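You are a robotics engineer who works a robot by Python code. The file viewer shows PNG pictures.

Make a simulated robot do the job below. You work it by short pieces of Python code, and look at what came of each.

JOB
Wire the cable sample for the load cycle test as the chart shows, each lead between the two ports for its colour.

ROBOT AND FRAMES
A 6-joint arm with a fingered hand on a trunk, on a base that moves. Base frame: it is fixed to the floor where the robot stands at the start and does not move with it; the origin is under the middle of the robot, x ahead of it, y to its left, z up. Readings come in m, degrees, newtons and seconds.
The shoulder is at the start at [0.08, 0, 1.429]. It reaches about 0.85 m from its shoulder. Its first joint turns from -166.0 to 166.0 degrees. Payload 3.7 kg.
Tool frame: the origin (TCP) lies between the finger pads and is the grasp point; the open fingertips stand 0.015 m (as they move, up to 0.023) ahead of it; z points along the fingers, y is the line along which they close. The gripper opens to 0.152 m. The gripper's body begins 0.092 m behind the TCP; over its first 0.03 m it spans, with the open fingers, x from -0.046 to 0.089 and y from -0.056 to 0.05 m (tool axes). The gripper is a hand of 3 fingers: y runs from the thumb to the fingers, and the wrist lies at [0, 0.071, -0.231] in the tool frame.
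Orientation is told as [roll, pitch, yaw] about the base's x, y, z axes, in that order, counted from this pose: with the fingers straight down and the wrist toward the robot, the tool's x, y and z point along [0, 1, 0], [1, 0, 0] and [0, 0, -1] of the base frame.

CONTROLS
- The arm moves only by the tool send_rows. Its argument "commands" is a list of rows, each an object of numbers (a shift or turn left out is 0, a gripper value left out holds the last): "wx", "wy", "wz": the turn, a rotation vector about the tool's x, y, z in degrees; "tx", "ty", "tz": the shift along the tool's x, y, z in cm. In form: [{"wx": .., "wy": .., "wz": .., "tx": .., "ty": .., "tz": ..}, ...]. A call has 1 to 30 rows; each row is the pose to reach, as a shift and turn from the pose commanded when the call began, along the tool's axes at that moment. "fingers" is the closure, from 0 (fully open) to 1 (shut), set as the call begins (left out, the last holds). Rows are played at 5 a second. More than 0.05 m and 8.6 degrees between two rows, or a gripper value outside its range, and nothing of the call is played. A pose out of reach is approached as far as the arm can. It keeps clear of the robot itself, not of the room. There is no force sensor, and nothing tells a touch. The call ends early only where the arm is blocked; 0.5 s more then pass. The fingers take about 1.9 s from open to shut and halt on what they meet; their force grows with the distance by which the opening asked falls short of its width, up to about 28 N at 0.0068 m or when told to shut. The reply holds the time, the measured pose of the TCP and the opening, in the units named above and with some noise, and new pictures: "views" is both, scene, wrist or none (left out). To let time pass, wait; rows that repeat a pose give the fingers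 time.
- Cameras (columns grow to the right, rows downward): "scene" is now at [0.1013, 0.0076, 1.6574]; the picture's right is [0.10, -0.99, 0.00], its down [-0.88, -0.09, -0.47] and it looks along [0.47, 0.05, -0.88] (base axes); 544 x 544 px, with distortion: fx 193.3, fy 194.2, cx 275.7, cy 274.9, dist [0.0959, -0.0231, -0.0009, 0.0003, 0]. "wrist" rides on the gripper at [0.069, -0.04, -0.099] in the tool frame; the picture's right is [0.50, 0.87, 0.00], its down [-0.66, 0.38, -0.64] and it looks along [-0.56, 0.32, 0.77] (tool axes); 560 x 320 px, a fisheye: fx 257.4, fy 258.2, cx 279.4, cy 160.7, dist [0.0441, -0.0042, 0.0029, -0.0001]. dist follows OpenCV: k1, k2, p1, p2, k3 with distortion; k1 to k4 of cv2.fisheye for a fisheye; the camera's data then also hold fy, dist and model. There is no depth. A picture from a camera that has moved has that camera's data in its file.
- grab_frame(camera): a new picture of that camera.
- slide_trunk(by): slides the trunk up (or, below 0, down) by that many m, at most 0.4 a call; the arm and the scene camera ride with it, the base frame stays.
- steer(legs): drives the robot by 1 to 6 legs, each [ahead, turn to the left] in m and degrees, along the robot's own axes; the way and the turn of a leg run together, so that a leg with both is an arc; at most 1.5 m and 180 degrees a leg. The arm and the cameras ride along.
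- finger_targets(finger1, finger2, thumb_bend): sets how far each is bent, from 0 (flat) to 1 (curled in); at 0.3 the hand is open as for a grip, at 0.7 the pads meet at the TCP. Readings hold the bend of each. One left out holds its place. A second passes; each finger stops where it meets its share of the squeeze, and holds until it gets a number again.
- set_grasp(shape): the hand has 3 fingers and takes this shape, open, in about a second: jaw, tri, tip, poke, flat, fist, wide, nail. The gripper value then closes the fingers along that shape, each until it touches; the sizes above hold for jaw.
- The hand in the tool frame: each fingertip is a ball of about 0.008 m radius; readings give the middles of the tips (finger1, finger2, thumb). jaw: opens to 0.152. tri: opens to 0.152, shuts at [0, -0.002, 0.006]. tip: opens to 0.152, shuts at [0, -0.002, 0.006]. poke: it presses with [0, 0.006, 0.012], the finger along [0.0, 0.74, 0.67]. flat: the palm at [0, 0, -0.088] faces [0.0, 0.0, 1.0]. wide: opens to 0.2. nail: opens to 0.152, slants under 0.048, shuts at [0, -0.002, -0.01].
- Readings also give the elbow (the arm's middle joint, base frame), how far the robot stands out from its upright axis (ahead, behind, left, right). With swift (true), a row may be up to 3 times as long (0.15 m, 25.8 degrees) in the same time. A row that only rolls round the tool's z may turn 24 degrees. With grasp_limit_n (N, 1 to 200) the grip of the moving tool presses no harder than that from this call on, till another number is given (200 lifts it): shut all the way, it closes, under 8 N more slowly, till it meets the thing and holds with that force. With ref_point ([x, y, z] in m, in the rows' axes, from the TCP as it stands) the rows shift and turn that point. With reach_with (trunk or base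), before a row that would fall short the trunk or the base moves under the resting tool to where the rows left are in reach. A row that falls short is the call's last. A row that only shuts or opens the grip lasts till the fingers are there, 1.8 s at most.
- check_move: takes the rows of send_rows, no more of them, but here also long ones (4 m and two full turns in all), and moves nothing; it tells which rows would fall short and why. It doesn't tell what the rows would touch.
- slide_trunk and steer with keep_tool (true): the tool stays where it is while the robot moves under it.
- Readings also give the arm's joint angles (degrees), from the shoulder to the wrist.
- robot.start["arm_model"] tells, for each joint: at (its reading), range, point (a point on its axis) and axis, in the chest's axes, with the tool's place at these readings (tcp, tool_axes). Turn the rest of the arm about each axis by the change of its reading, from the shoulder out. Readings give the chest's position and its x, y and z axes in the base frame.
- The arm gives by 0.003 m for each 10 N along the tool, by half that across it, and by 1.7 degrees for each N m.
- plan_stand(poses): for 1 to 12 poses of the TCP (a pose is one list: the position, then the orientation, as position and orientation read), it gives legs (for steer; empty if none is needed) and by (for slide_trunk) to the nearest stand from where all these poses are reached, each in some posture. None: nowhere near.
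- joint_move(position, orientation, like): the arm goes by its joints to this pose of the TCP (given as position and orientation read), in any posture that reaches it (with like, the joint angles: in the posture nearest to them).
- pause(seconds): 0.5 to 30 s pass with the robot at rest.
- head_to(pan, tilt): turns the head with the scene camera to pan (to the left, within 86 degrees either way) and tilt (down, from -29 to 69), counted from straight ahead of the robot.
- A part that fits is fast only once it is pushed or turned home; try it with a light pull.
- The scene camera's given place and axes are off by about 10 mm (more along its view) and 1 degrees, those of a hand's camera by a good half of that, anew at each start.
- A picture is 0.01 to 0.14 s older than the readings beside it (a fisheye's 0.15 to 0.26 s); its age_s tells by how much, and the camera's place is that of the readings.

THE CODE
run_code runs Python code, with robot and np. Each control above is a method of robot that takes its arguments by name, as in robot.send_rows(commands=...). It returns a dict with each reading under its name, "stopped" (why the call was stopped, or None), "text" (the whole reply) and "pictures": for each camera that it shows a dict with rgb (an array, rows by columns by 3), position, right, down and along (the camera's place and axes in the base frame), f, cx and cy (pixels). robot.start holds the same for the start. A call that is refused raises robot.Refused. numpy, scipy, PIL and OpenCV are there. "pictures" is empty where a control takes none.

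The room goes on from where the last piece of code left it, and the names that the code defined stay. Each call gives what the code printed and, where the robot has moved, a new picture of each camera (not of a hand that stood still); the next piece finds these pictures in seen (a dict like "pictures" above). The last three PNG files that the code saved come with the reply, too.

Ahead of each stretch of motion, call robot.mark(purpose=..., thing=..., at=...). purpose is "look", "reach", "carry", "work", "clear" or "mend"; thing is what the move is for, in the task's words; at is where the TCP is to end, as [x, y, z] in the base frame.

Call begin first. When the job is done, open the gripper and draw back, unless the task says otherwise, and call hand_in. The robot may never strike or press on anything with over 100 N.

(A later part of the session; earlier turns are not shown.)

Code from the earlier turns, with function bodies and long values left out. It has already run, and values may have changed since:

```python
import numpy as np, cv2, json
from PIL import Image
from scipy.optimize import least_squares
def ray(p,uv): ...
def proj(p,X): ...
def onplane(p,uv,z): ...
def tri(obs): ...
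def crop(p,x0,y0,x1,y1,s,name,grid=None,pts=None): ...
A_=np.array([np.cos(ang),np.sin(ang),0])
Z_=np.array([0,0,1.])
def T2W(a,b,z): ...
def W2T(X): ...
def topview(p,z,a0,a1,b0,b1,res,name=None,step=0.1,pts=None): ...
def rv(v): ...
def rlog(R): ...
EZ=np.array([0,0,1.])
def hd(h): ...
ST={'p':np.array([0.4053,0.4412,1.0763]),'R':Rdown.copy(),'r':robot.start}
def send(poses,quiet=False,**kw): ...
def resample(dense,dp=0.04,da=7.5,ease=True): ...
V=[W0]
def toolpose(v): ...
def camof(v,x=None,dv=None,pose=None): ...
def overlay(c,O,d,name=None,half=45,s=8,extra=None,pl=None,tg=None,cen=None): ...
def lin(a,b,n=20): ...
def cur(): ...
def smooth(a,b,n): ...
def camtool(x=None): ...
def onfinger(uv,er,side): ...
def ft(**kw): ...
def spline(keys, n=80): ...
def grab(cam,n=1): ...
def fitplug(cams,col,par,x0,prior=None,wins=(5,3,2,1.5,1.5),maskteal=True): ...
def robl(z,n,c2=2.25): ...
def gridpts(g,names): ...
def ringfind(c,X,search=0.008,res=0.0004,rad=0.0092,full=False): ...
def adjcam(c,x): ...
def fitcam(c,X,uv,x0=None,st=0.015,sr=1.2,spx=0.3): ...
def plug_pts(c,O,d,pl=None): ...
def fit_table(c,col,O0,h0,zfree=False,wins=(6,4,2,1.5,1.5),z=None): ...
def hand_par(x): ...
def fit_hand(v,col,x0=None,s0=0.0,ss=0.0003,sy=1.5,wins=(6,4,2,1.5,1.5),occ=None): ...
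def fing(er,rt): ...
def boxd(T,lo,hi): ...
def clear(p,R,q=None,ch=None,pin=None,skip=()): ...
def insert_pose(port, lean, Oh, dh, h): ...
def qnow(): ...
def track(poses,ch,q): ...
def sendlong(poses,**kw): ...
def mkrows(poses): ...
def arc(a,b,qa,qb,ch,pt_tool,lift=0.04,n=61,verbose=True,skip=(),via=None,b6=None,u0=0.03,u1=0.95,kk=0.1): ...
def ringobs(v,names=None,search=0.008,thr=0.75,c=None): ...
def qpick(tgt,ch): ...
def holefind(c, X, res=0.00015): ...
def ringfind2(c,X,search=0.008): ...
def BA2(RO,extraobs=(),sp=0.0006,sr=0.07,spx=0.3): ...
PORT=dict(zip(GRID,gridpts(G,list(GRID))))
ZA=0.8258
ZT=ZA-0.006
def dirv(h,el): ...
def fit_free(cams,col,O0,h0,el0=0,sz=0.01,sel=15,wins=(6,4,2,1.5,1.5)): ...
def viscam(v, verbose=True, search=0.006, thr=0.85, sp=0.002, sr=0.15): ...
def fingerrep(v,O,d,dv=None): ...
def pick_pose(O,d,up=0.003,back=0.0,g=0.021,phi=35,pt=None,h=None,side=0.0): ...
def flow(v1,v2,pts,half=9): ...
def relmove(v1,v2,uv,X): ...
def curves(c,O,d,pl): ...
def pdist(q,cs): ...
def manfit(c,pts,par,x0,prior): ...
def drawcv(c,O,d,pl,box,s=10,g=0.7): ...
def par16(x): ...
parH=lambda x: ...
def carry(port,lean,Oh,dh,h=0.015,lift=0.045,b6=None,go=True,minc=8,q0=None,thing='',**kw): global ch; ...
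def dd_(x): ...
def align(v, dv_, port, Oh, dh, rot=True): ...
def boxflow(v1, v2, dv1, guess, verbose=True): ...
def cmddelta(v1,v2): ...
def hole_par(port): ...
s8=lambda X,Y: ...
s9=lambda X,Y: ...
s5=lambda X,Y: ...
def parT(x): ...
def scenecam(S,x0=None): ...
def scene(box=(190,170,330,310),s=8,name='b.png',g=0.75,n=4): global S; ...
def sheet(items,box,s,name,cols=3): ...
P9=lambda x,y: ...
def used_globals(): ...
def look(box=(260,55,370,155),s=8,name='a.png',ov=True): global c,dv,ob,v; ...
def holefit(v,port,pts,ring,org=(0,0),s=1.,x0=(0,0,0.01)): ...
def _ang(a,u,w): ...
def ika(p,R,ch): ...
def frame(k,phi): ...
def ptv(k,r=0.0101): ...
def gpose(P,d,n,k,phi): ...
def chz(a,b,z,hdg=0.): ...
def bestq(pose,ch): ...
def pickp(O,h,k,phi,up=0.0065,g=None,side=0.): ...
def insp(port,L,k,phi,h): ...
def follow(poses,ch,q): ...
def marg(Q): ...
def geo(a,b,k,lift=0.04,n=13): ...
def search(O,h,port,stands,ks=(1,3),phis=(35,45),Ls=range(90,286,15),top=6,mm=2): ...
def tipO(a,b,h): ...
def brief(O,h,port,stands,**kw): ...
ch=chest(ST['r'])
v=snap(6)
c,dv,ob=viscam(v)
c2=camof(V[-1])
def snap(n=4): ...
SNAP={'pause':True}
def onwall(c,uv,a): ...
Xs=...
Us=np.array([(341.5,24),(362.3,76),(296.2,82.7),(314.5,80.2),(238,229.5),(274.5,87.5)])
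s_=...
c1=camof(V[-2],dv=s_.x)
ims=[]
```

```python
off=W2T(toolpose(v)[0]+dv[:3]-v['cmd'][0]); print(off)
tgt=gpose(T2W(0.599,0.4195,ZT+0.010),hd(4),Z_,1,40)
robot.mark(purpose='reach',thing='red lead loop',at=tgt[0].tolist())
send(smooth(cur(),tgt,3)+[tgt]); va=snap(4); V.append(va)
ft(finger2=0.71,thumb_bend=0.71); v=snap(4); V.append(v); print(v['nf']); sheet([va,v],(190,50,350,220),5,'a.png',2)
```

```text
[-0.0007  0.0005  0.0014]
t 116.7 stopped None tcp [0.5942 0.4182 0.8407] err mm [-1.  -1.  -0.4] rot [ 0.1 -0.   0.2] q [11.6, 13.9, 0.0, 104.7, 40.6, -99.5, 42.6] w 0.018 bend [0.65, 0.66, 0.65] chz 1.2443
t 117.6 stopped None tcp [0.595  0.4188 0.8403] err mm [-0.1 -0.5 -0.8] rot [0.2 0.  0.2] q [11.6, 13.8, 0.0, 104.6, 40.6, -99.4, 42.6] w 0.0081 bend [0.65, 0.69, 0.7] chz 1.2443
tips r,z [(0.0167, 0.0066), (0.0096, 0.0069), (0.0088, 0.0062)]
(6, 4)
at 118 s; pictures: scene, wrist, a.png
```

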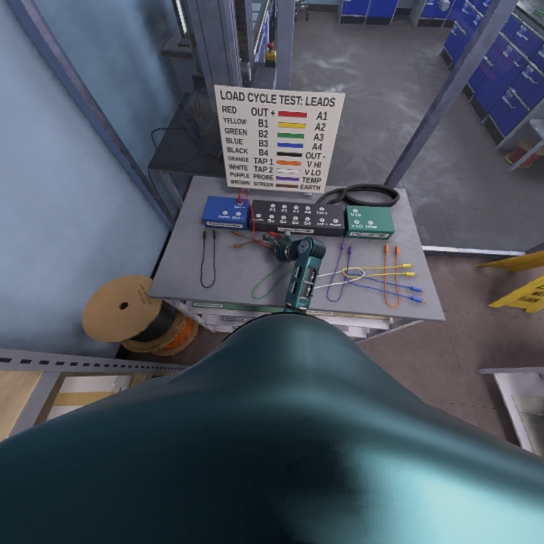

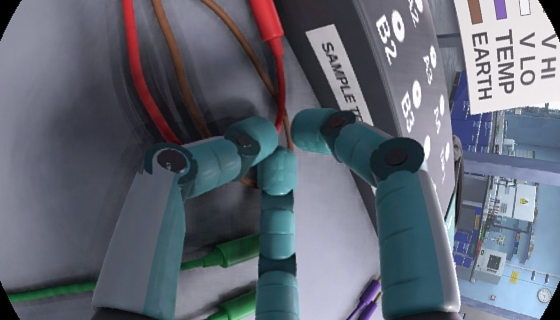

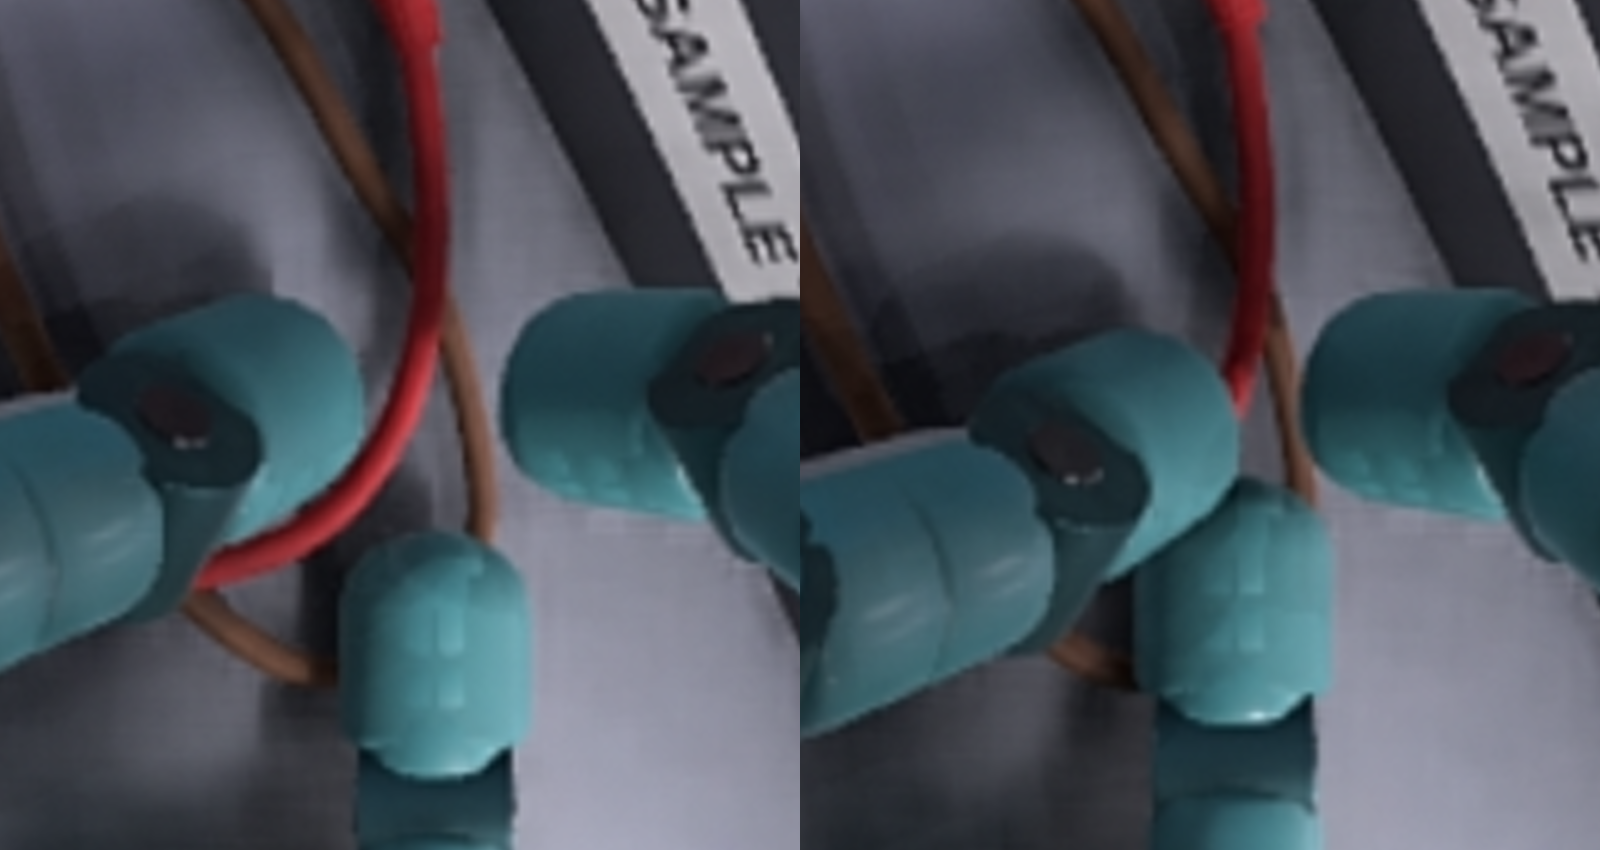

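```python
tgt=gpose(T2W(0.600,0.4175,ZT+0.0045),hd(4),Z_,1,40)
robot.mark(purpose='mend',thing='red lead loop',at=tgt[0].tolist())
send([cur(),cur()]+smooth(cur(),tgt,2)+[tgt],fingers=0.89); va=snap(4); V.append(va); print(ST['r']['fingertips']); ca,dva,_=viscam(va)
ft(finger2=0.71,thumb_bend=0.71); v=snap(4); V.append(v); print(v['nf']); c,dv,_=viscam(v); sheet([va,v],(190,50,350,220),5,'a.png',2)
for w,d_ in ((va,dva),(v,dv)):
    p,R=toolpose(w); print(((p+d_[:3]+np.array(w['r']['fingertips'])@R.T)[:,2]-ZT).round(4))
```

```text
t 119.3 stopped None tcp [0.5953 0.4181 0.8392] err mm [-0.9  0.9  3.6] rot [ 0.  -0.3  0.3] q [11.7, 14.0, 0.0, 104.0, 40.4, -99.0, 42.1] w 0.0154 bend [0.66, 0.67, 0.66] chz 1.2437
[[0.0141, 0.0082, 0.0053], [-0.0133, 0.008, 0.0063], [0.0, -0.015, 0.0057]]
ports ['B2', 'B3', 'B4', 'A3', 'A4', 'TAP1'] dv [-0.2  0.1  0.3] [ 0.07 -0.04  0.03] res 0.336 actual-cmd [-0.2 -0.3  5. ]
t 120.6 stopped None tcp [0.5956 0.4166 0.8372] err mm [-0.5 -0.6  1.6] rot [-0.1 -0.4 -0.1] q [11.7, 13.7, 0.0, 104.1, 40.2, -98.6, 41.9] w 0.0036 bend [0.66, 0.68, 0.7] chz 1.2437
tips r,z [(0.0163, 0.0053), (0.0088, 0.0083), (0.0043, 0.0095)]
(7, 4)
ports ['B2', 'B3', 'B4', 'A3', 'A4', 'TAP1'] dv [-0.9 -0.   0. ] [ 0.05 -0.01 -0.  ] res 0.33 actual-cmd [-0.8 -1.8  3.7]
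[0.0299 0.011  0.0114]
[0.0287 0.0113 0.0116]
at 121 s; pictures: scene, wrist, a.png
```

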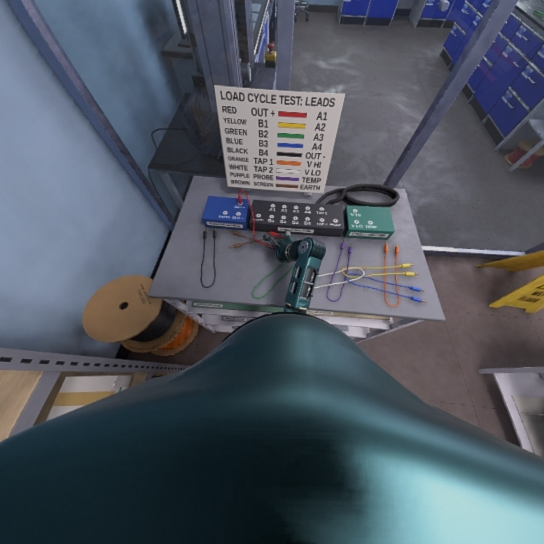

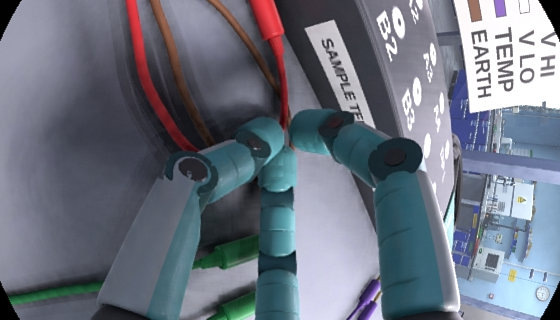

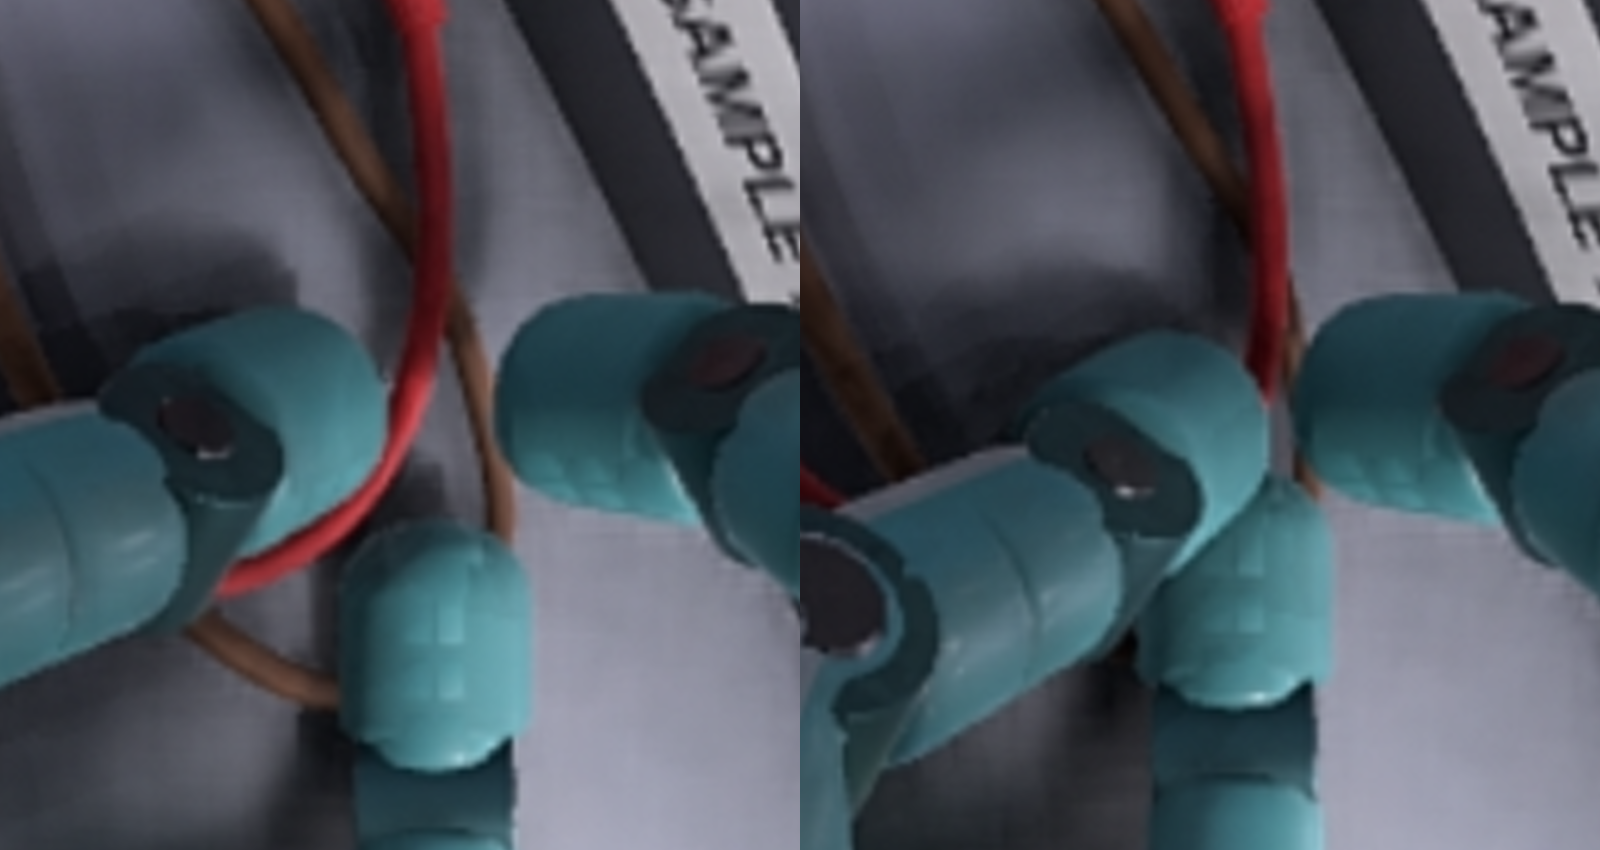

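```python
k1=gpose(T2W(0.598,0.418,ZT+0.0095),hd(4),Z_,1,40); k2=gpose(T2W(0.555,0.445,ZT+0.0098),hd(2),Z_,1,40); k3=gpose(T2W(0.508,0.470,ZT+0.0098),hd(0),Z_,1,40)
robot.mark(purpose='work',thing='draw the red lead off the box wall',at=k3[0].tolist())
send([k1]+resample(spline([k1,k2,k3]),dp=0.018)+[k3,k3]); v=snap(4); V.append(v); c,dv,_=viscam(v); print(ST['r']['fingertips']); crop(v,0,0,560,320,2.6,'c.png'); scene((200,180,320,300),8,'b.png')
```

```text
t 122.7 stopped None tcp [0.5027 0.471  0.8396] err mm [-1.4  1.  -1.3] rot [ 0.1 -0.2  0. ] q [2.0, -2.5, 0.0, 125.7, 34.9, -95.8, 54.9] w 0.0026 bend [0.66, 0.67, 0.7] chz 1.2443
ports ['B2', 'B3', 'B4', 'A3'] dv [ 0.  -1.6  0.5] [ 0.04 -0.06 -0.02] res 0.261 actual-cmd [-0.9 -0.3  1. ]
[[0.0141, 0.0082, 0.0053], [-0.008, 0.0055, 0.0112], [0.0001, -0.0023, 0.0088]]
at 123 s; pictures: scene, wrist, c.png, b.png
```

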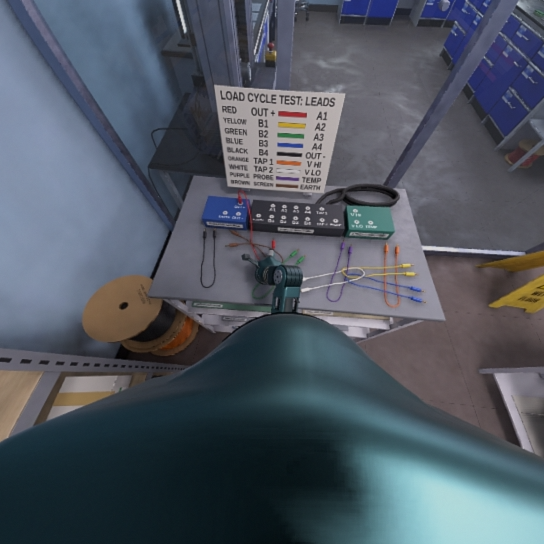

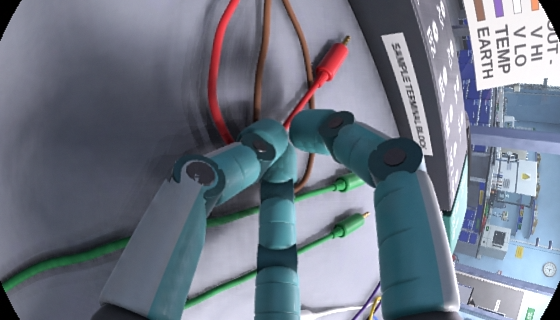

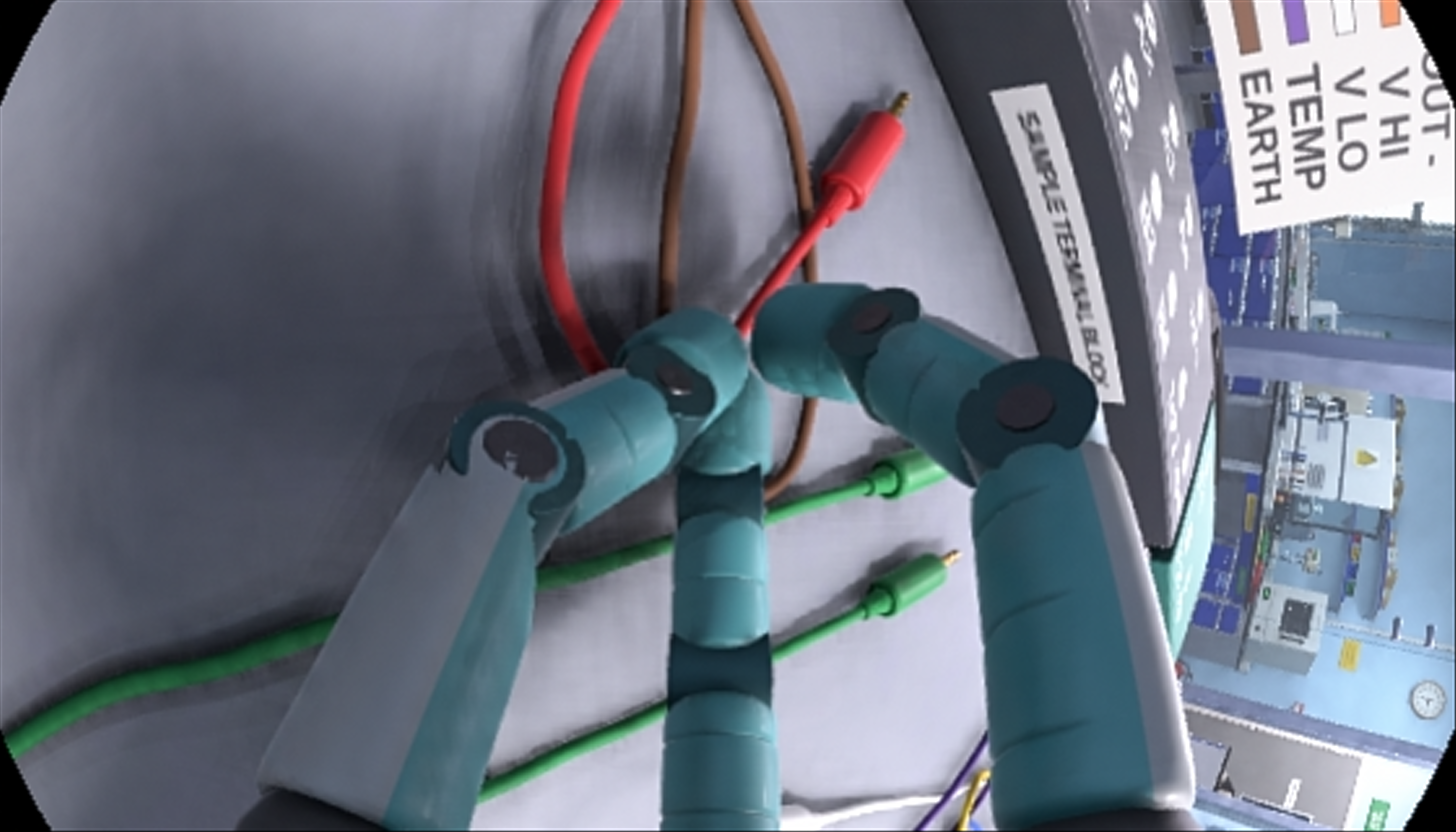

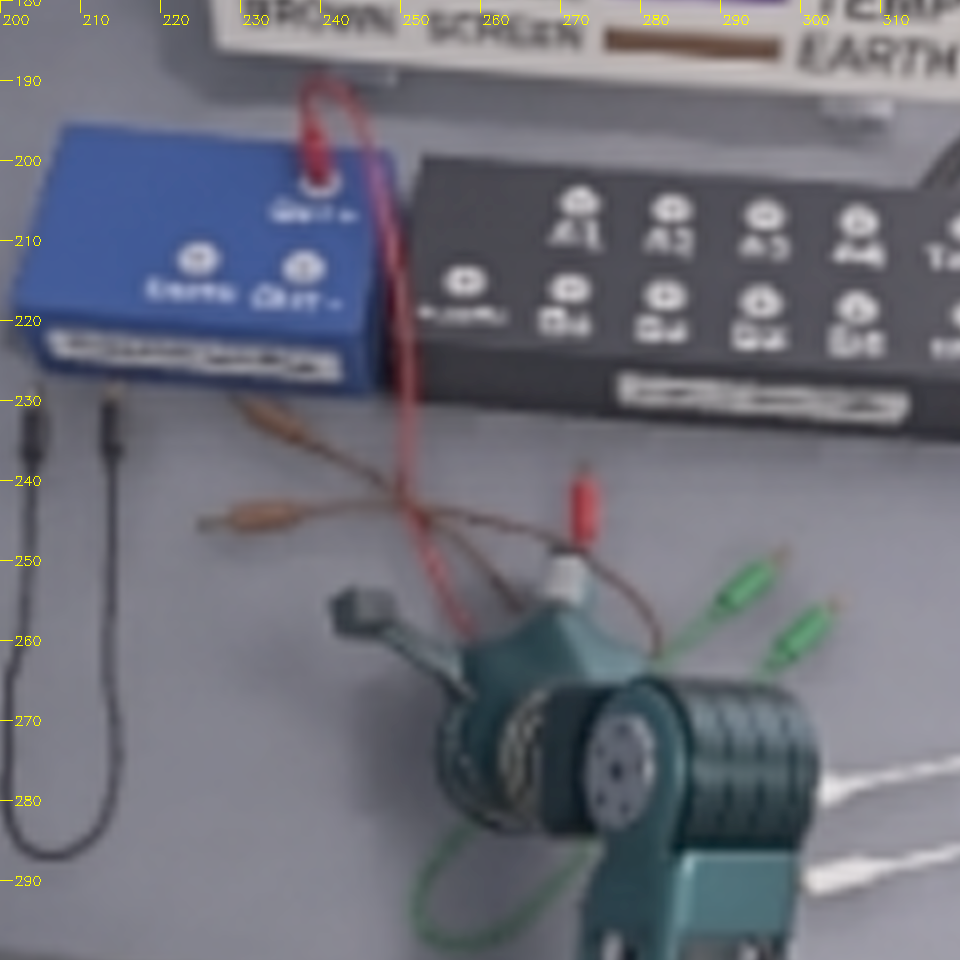

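```python
k1=gpose(T2W(0.512,0.470,ZT+0.022),hd(0),Z_,1,40); k2=gpose(T2W(0.555,0.472,ZT+0.036),hd(3),Z_,1,40)
robot.mark(purpose='reach',thing='second red plug',at=k2[0].tolist())
send([cur()]+resample(spline([cur(),k1,k2]),dp=0.018)+[k2,k2],fingers=0.83); v=snap(6); V.append(v); c,dv,_=viscam(v); print(ST['r']['fingertips'],v['nf']); crop(v,0,0,560,320,2.6,'c.png'); topview(c,ZA,0.48,0.66,0.38,0.60,0.0002,'b.png',0.02);
```

```text
t 126.0 stopped None tcp [0.5514 0.4727 0.8675] err mm [0.2 0.9 0.4] rot [ 0.1 -0.   0.1] q [2.9, 7.8, 0.0, 119.6, 37.3, -101.3, 54.7] w 0.0257 bend [0.64, 0.64, 0.63] chz 1.2443
ports ['B1', 'B2', 'B3', 'A2', 'A3', 'A4'] dv [ 0.2 -0.2  0.2] [0.01 0.   0.01] res 0.294 actual-cmd [-0.3 -0.   1.1]
[[0.0165, 0.0095, 0.0059], [-0.0182, 0.01, 0.0058], [0.0, -0.0213, 0.0064]] (6, 6)
at 126 s; pictures: scene, wrist, c.png, b.png
```

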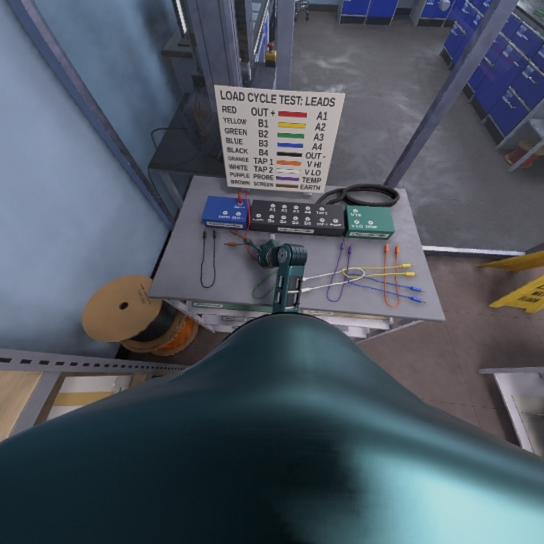

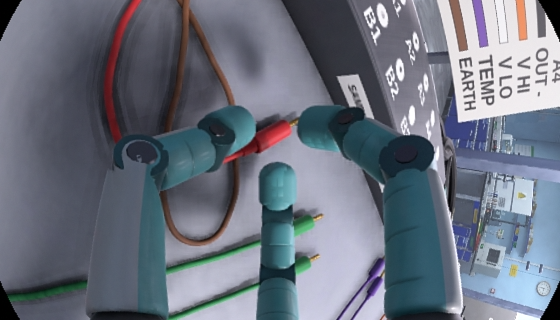

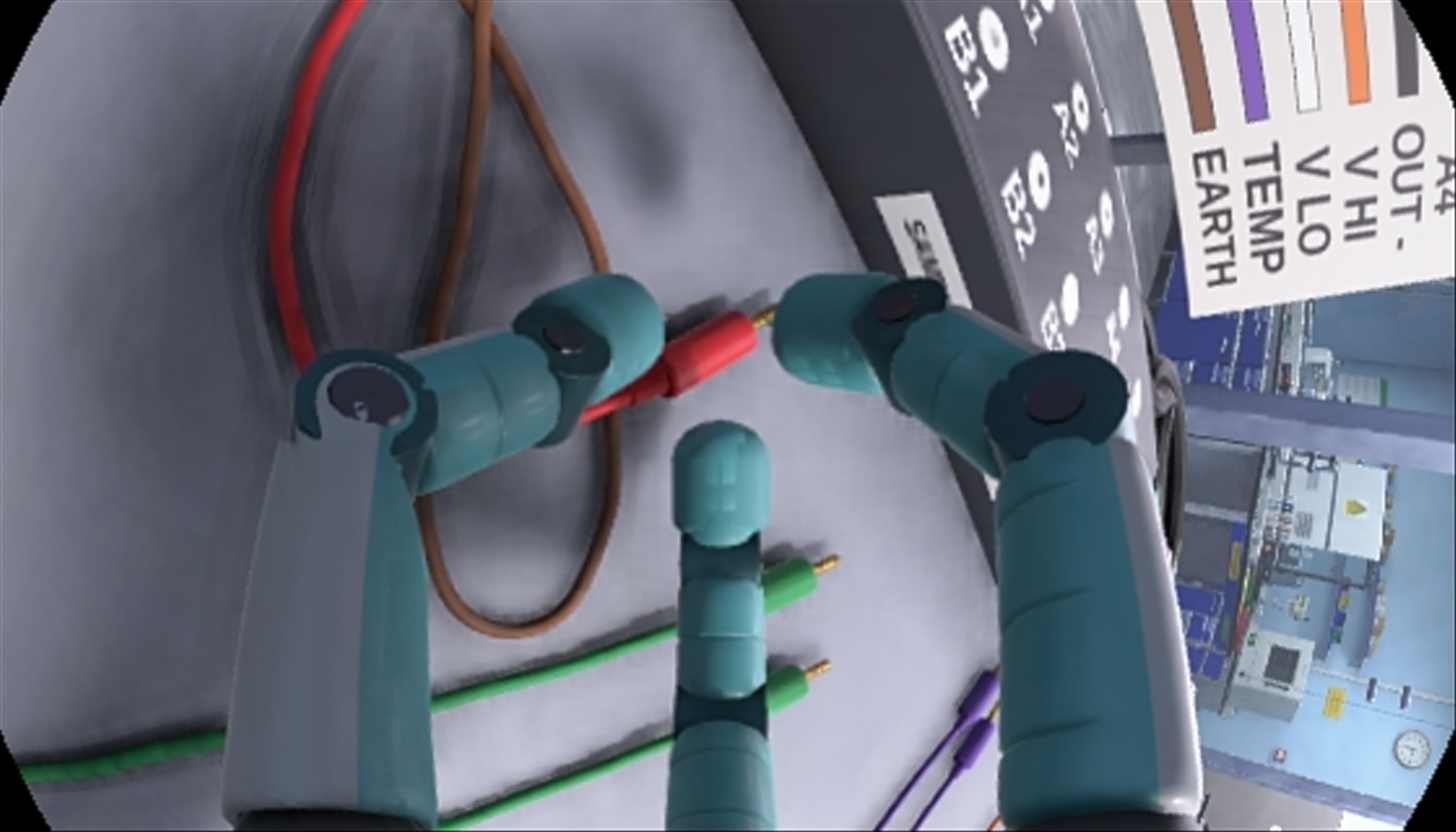

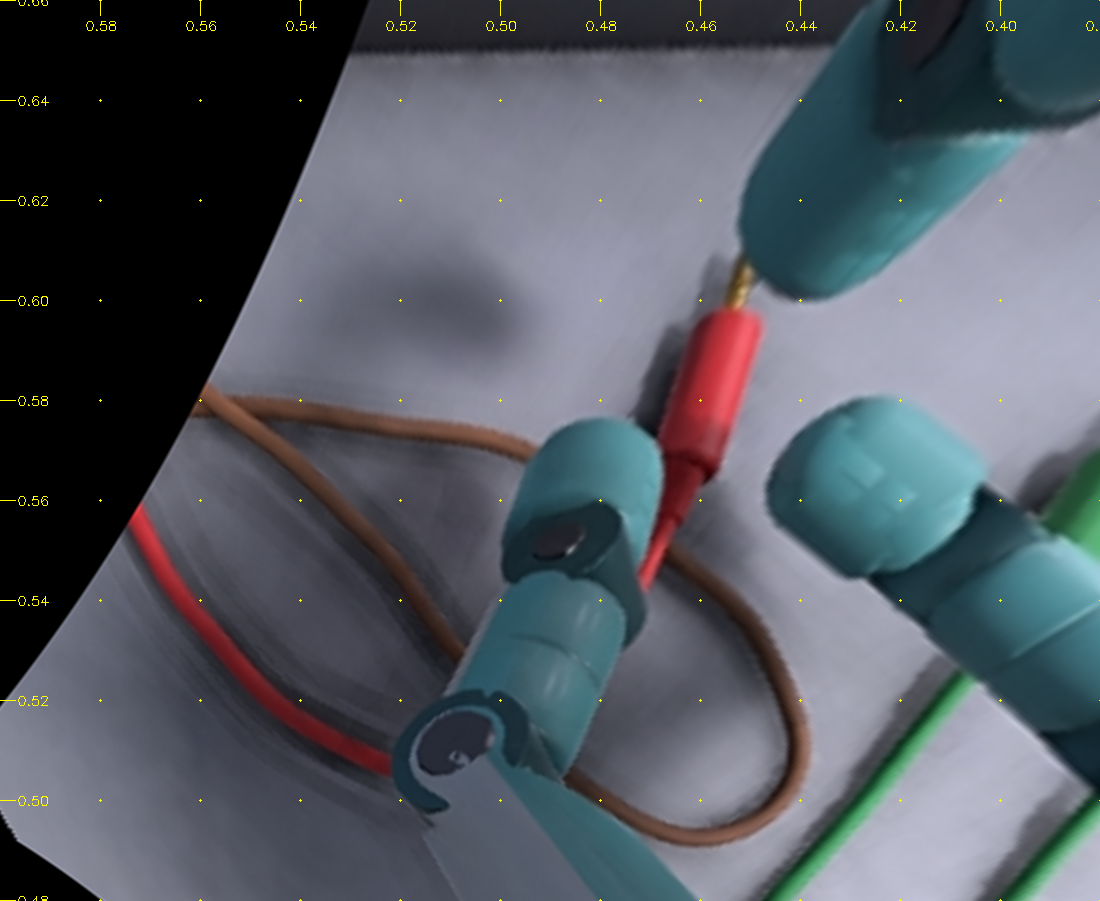

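```python
def gpose(P,d,n,k,phi,r=0.0101):
    d=d/np.linalg.norm(d); n=n-d*(n@d); n=n/np.linalg.norm(n); R=np.array([np.cross(n,d),n,d]).T@frame(k,phi).T; return P-R@ptv(k,r),R
RB=0.0145; GP=0.022
def pickp(O,h,k,phi,up=0.0075,g=None,side=0.):
    d=hd(h); P=O-(GP if g is None else g)*d+side*np.cross(Z_,d); P=P.copy(); P[2]=ZT+up; return gpose(P,d,Z_,k,phi,RB)
def insp(port,L,k,phi,h): return gpose(PORT[port]+(GP+0.018+max(h,-0.013))*Z_,-Z_,hd(L),k,phi,RB)
O,h_,inf=fit_table(c,'red',T2W(0.597,0.454,ZA),-17); print(W2T(O),h_,inf['n'],inf['rms'],inf['sd'])
O2,d2,inf2=fit_free([c],'red',O,h_,sz=0.003)
overlay(c,O,hd(h_),'a.png',tg=inf['tg'][0])
st=(0.011,0.419,1.2443); print(W2T(ch[0]))
for r_ in search(O,h_,'A1',[st],ks=(1,),phis=(35,40),Ls=range(235,286,5)): print(r_)
```

```text
[0.5933 0.4548 0.8258] -17.90344516069616 38 0.20321626826330916 [0.0002 0.0001 0.0003 0.    ]
fit [0.5954 0.4528 0.8225] h,el [-18.6  -2.6] sd [0.8 0.7 1.  0.9 2.3] 38 0.07
[0.0099 0.4181 1.2443]
(116, (0.011, 0.419, 1.2443), 1, 35, 260, 14, 105, [-7, 3, 0, 115, 19, -77, 71], [9, 67, 0, 16, 62, -52, 136])
(118, (0.011, 0.419, 1.2443), 1, 40, 255, 17, 88, [-6, 7, 0, 115, 21, -84, 73], [10, 56, 0, 35, 60, -52, 148])
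(118, (0.011, 0.419, 1.2443), 1, 35, 255, 14, 92, [-7, 3, 0, 115, 19, -77, 71], [8, 56, 0, 39, 52, -54, 153])
(121, (0.011, 0.419, 1.2443), 1, 40, 250, 9, 95, [-6, 7, 0, 115, 21, -84, 73], [9, 51, 0, 47, 53, -51, 159])
(121, (0.011, 0.419, 1.2443), 1, 35, 250, 6, 99, [-7, 3, 0, 115, 19, -77, 71], [8, 52, 0, 49, 45, -53, 162])
at 126 s; pictures: a.png
```

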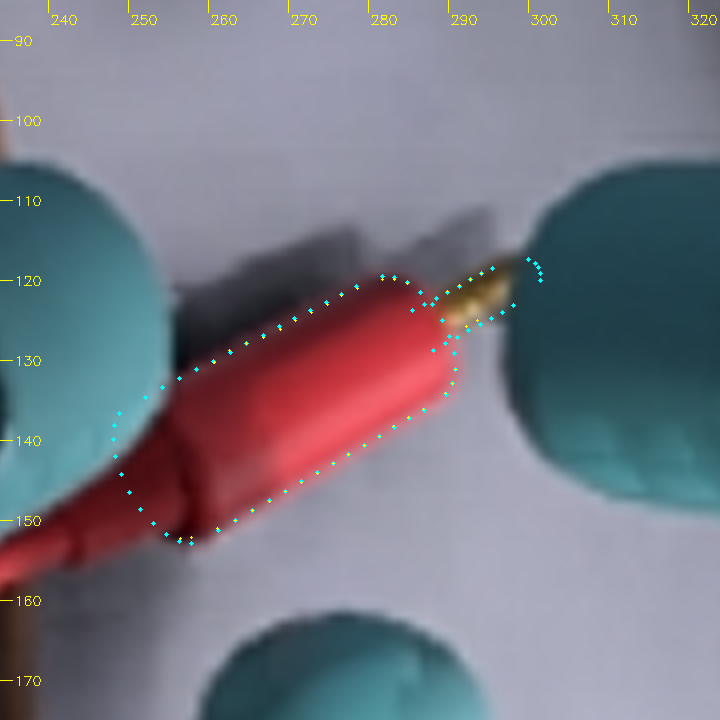

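```python
K_,PHI=1,40
Om=(O+O2)/2; off=toolpose(v)[0]+dv[:3]-v['cmd'][0]
def sh(ps,o): return (ps[0]-o,ps[1])
tg=sh(pickp(Om,h_,K_,PHI,up=0.0125,g=0.021),off); mid=sh(pickp(Om,h_+2,K_,PHI,up=0.024,g=0.024),off)
robot.mark(purpose='reach',thing='second red plug',at=tg[0].tolist())
send(resample(spline([cur(),mid,tg]),dp=0.014,da=6)+[tg,tg],fingers=0.845); v=snap(6); V.append(v); c,dv,_=viscam(v); print(ST['r']['fingertips'],v['nf'])
def report(c,v,dv,O,h):
    p,R=toolpose(v); p=p+dv[:3]; R=rv(dv[3:])@R; t_=np.array(v['r']['fingertips']); rr=np.hypot(t_[:,0],t_[:,1])
    vis=t_+0.0023*np.c_[t_[:,:2]/rr[:,None],np.zeros(3)]+0.0042*EZ; X=p+vis@R.T-O; d=hd(h); s=np.cross(Z_,d)
    print('tip centres (g,side,height):',[(round(-x@d*1000,1),round(x@s*1000,1),round((x[2]+O[2]-ZT)*1000,1)) for x in X])
O,h_,inf=fit_table(c,'red',O,h_); print(W2T(O),h_,inf['n'],inf['rms']); O2,d2,inf2=fit_free([c,viscam(V[-2],False)[0]],'red',O,h_,sz=0.003); report(c,v,dv,O,h_)
overlay(c,O,hd(h_),'a.png',half=60,s=7,tg=inf['tg'][0]);
```

```text
t 127.7 stopped None tcp [0.5733 0.461  0.8429] err mm [ 0.9 -0.  -1.3] rot [ 0.1 -0.2 -0.1] q [-5.6, 7.0, 0.0, 114.8, 21.2, -84.3, 73.2] w 0.0228 bend [0.64, 0.64, 0.64] chz 1.2443
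ports ['B3', 'B4', 'TAP2', 'A4', 'TAP1'] dv [-0.4  0.3  1.4] [ 0.03 -0.02 -0.05] res 0.15 actual-cmd [0.3 0.4 0.4]
[[0.0169, 0.0105, 0.0063], [-0.0168, 0.0096, 0.0057], [-0.0001, -0.02, 0.0055]] (6, 6)
[0.5936 0.4553 0.8258] -15.728885206481865 42 0.4605853830090388
fit [0.5945 0.4538 0.8239] h,el [-16.7   0.6] sd [0.2 0.2 0.3 0.4 0.7] 82 0.33
tip centres (g,side,height): [(np.float64(-0.4), np.float64(-1.5), np.float64(35.1)), (np.float64(22.0), np.float64(-18.5), np.float64(10.0)), (np.float64(20.8), np.float64(19.4), np.float64(10.0))]
at 128 s; pictures: scene, wrist, a.png
```

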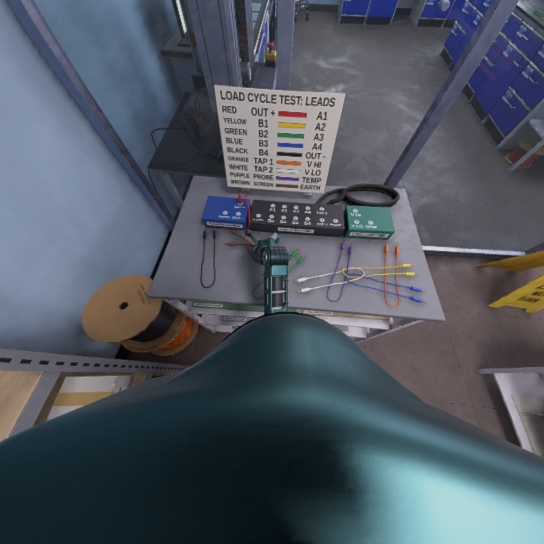

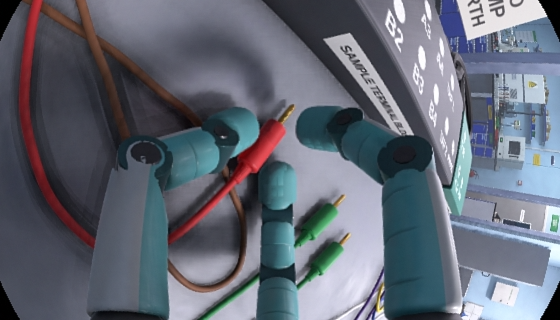

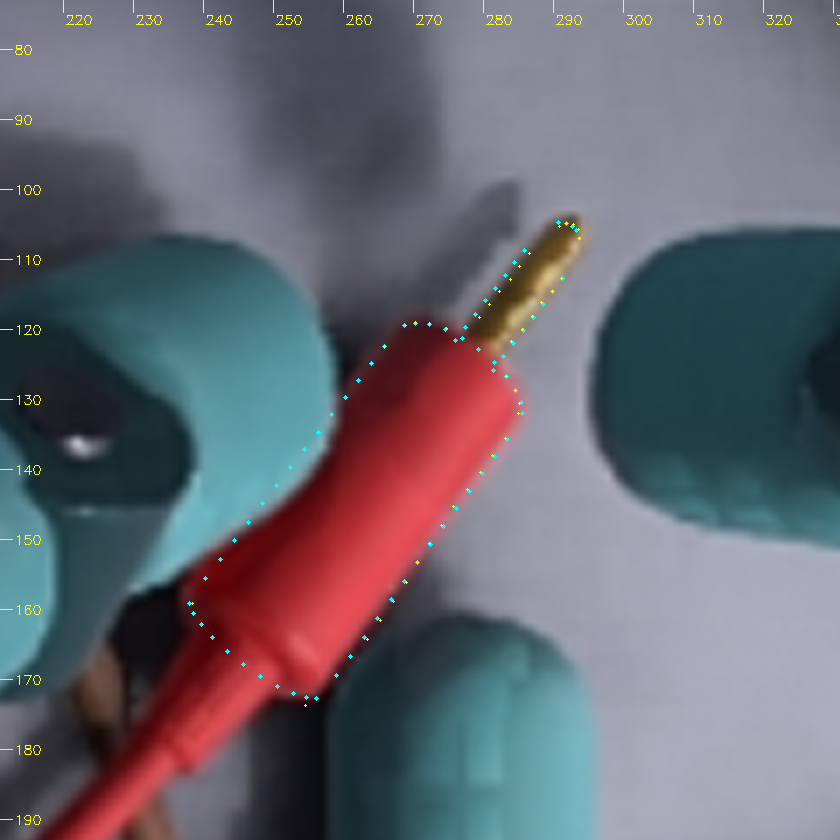

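```python
Om=0.25*O+0.75*O2; hm=-16.5; off=toolpose(v)[0]+dv[:3]-v['cmd'][0]
t1=sh(pickp(Om,hm,K_,PHI,up=0.009,g=0.021),off); t2=sh(pickp(Om,hm,K_,PHI,up=0.0062,g=0.021),off)
robot.mark(purpose='reach',thing='second red plug',at=t2[0].tolist())
send([t1,t2,t2,t2],fingers=0.925,grasp_limit_n=9); v=snap(4); V.append(v); c,dv,_=viscam(v); t_=np.array(ST['r']['fingertips']); print(t_,np.linalg.norm(t_[1]-t_[2]),v['nf']); report(c,v,dv,Om,hm)
overlay(c,O,hd(h_),'a.png',half=60,s=7);
```

```text
t 129.0 stopped None tcp [0.5706 0.4595 0.8376] err mm [-0.9 -1.  -1. ] rot [ 0.  -0.3 -0. ] q [-4.7, 6.4, 0.0, 114.4, 22.7, -84.0, 70.9] w 0.0125 bend [0.72, 0.67, 0.67] chz 1.2443
ports ['B3', 'B4', 'TAP2', 'A3', 'A4'] dv [-0.8  1.3  0.3] [ 0.04 -0.07  0.05] res 0.22499999999999998 actual-cmd [-2.1  0.8  1.6]
[[ 0.0046  0.0031  0.0019]
 [-0.0116  0.007   0.0051]
 [ 0.0008 -0.0117  0.0045]] 0.022445712285423247 (6, 4)
tip centres (g,side,height): [(np.float64(16.1), np.float64(-0.7), np.float64(22.5)), (np.float64(23.5), np.float64(-14.0), np.float64(8.5)), (np.float64(23.1), np.float64(12.4), np.float64(10.2))]
at 129 s; pictures: scene, wrist, a.png
```

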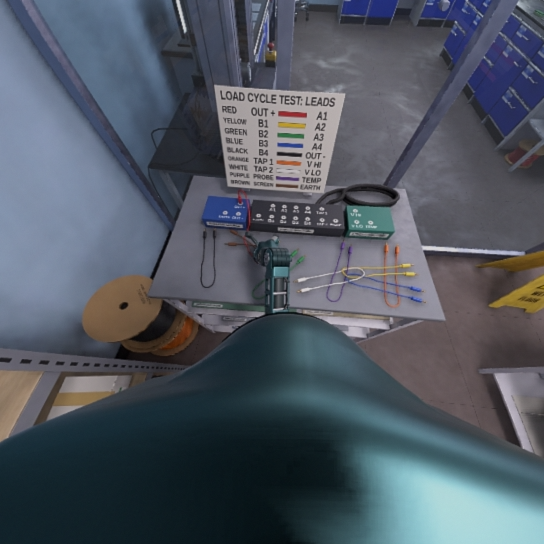

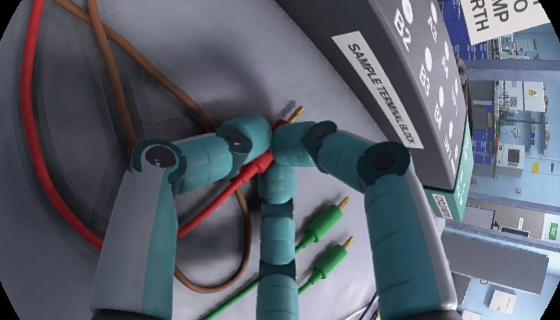

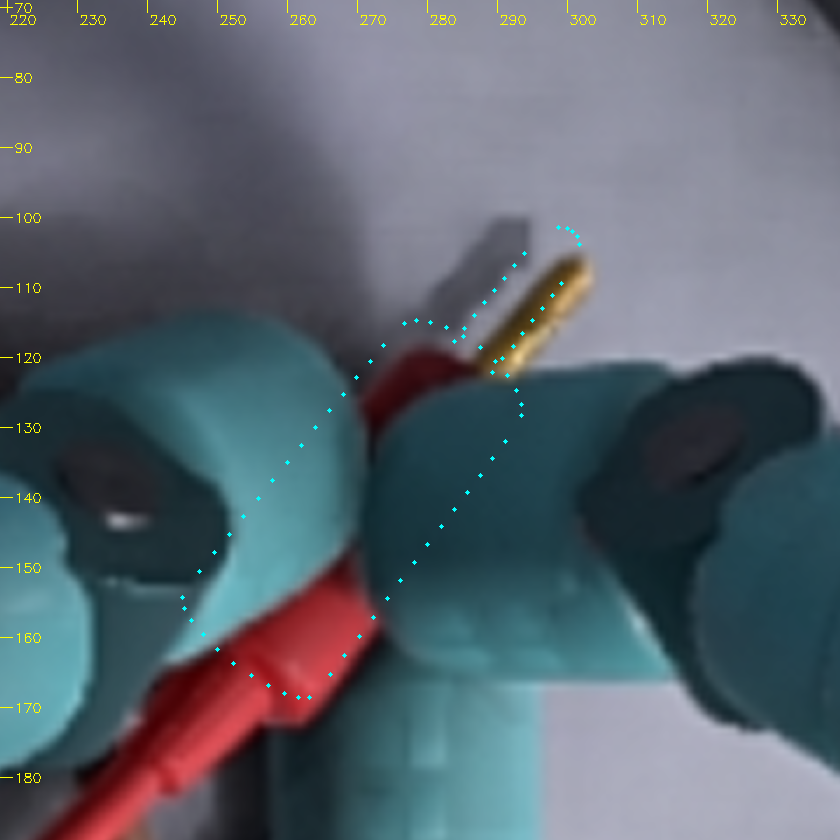

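```python
t3=sh(pickp(Om,hm,K_,PHI,up=0.0040,g=0.0195),off)
robot.mark(purpose='mend',thing='second red plug',at=t3[0].tolist())
send([t2,t3,t3,t3],fingers=0.87,grasp_limit_n=11); print(ST['r']['fingertips'])
ft(finger2=0.69,thumb_bend=0.69)
v=snap(4); V.append(v); c,dv,_=viscam(v); t_=np.array(ST['r']['fingertips']); print(t_,np.linalg.norm(t_[1]-t_[2]),v['nf']); report(c,v,dv,Om,hm)
overlay(c,O,hd(h_),'a.png',half=60,s=7);
```

```text
t 130.9 stopped None tcp [0.5726 0.4602 0.8385] err mm [-0.4  0.2  2.1] rot [ 0.3 -0.4  0.1] q [-4.7, 6.5, 0.0, 114.1, 22.7, -83.8, 70.8] w 0.0197 bend [0.71, 0.66, 0.65] chz 1.244
[[0.0081, 0.0054, 0.0018], [-0.0141, 0.0084, 0.0059], [0.0001, -0.0147, 0.0051]]
t 132.1 stopped None tcp [0.5717 0.4596 0.8387] err mm [-1.3 -0.5  2.3] rot [ 0.1 -0.5 -0.1] q [-4.8, 6.5, 0.0, 114.3, 22.5, -83.9, 70.9] w 0.0037 bend [0.71, 0.66, 0.68] chz 1.244
tips r,z [(0.0097, 0.0018), (0.0146, 0.007), (0.0115, 0.0063)]
ports ['B3', 'B4', 'TAP2', 'PROBE', 'A3', 'A4'] dv [-0.3  1.7  1.5] [ 0.04 -0.06  0.06] res 0.237 actual-cmd [-2.5  1.5  4.5]
[[ 0.0081  0.0054  0.0018]
 [-0.0124  0.0078  0.007 ]
 [-0.0003 -0.0115  0.0063]] 0.022790129442370438 (8, 4)
tip centres (g,side,height): [(np.float64(12.6), np.float64(-0.5), np.float64(26.6)), (np.float64(21.3), np.float64(-14.6), np.float64(7.8)), (np.float64(21.4), np.float64(12.1), np.float64(8.9))]
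at 132 s; pictures: scene, wrist, a.png
```

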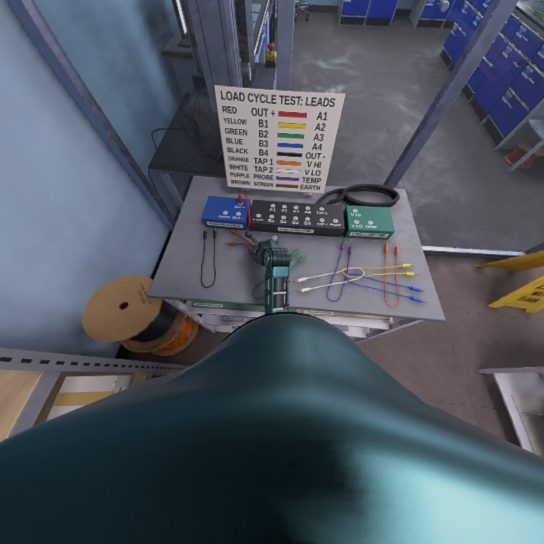

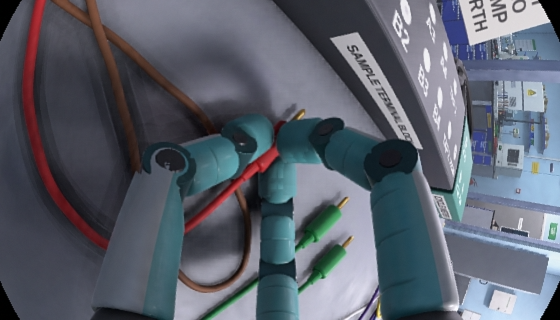

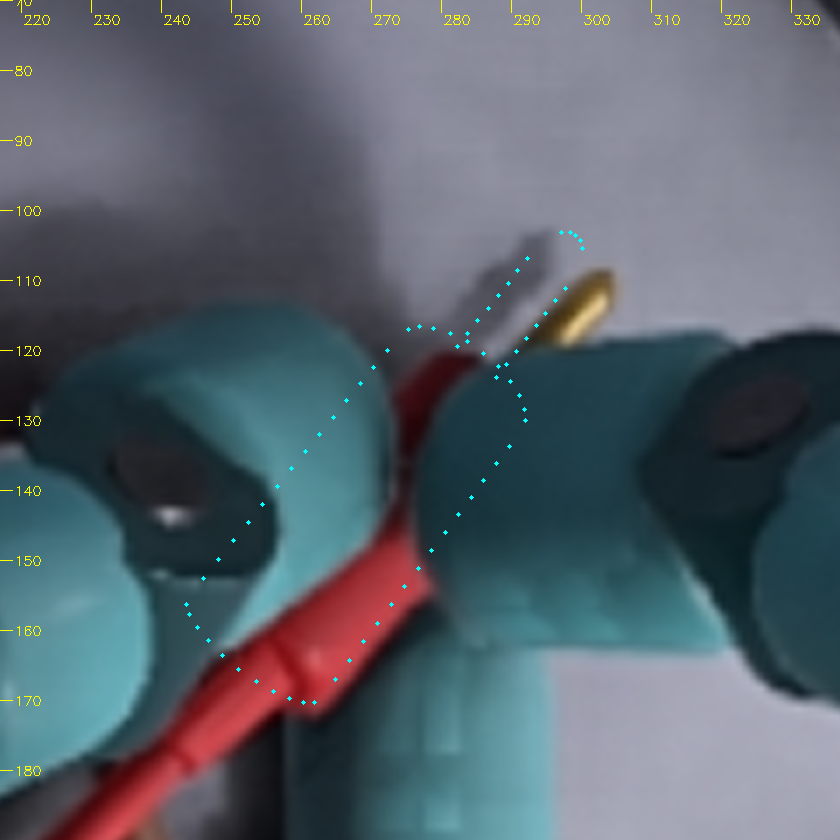

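```python
up_=(t3[0]+0.028*Z_+0.003*A_,t3[1])
robot.mark(purpose='carry',thing='second red plug to A1',at=insp('A1',255,K_,PHI,0.012)[0].tolist())
send([(t3[0]+0.008*Z_,t3[1]),(t3[0]+0.018*Z_+0.001*A_,t3[1]),up_,up_]); SNAP['pause']=False
v=snap(3); V.append(v); t_=np.array(ST['r']['fingertips']); print(t_,np.linalg.norm(t_[1]-t_[2]),v['nf']); sheet([V[-2],v],(215,85,335,205),7,'a.png',2)
```

```text
t 133.2 stopped None tcp [0.5761 0.46   0.8638] err mm [ 0.1 -0.  -0.6] rot [ 0.1 -0.1  0.1] q [-4.6, 9.0, 0.0, 117.0, 22.6, -89.1, 72.8] w 0.0028 bend [0.71, 0.68, 0.69] chz 1.2444
picture still moving (8, 1)
[[ 0.0081  0.0054  0.0018]
 [-0.0105  0.0063  0.0069]
 [ 0.0002 -0.01    0.0055]] 0.019548401469173894 (8, 1)
at 133 s; pictures: scene, wrist, a.png
```

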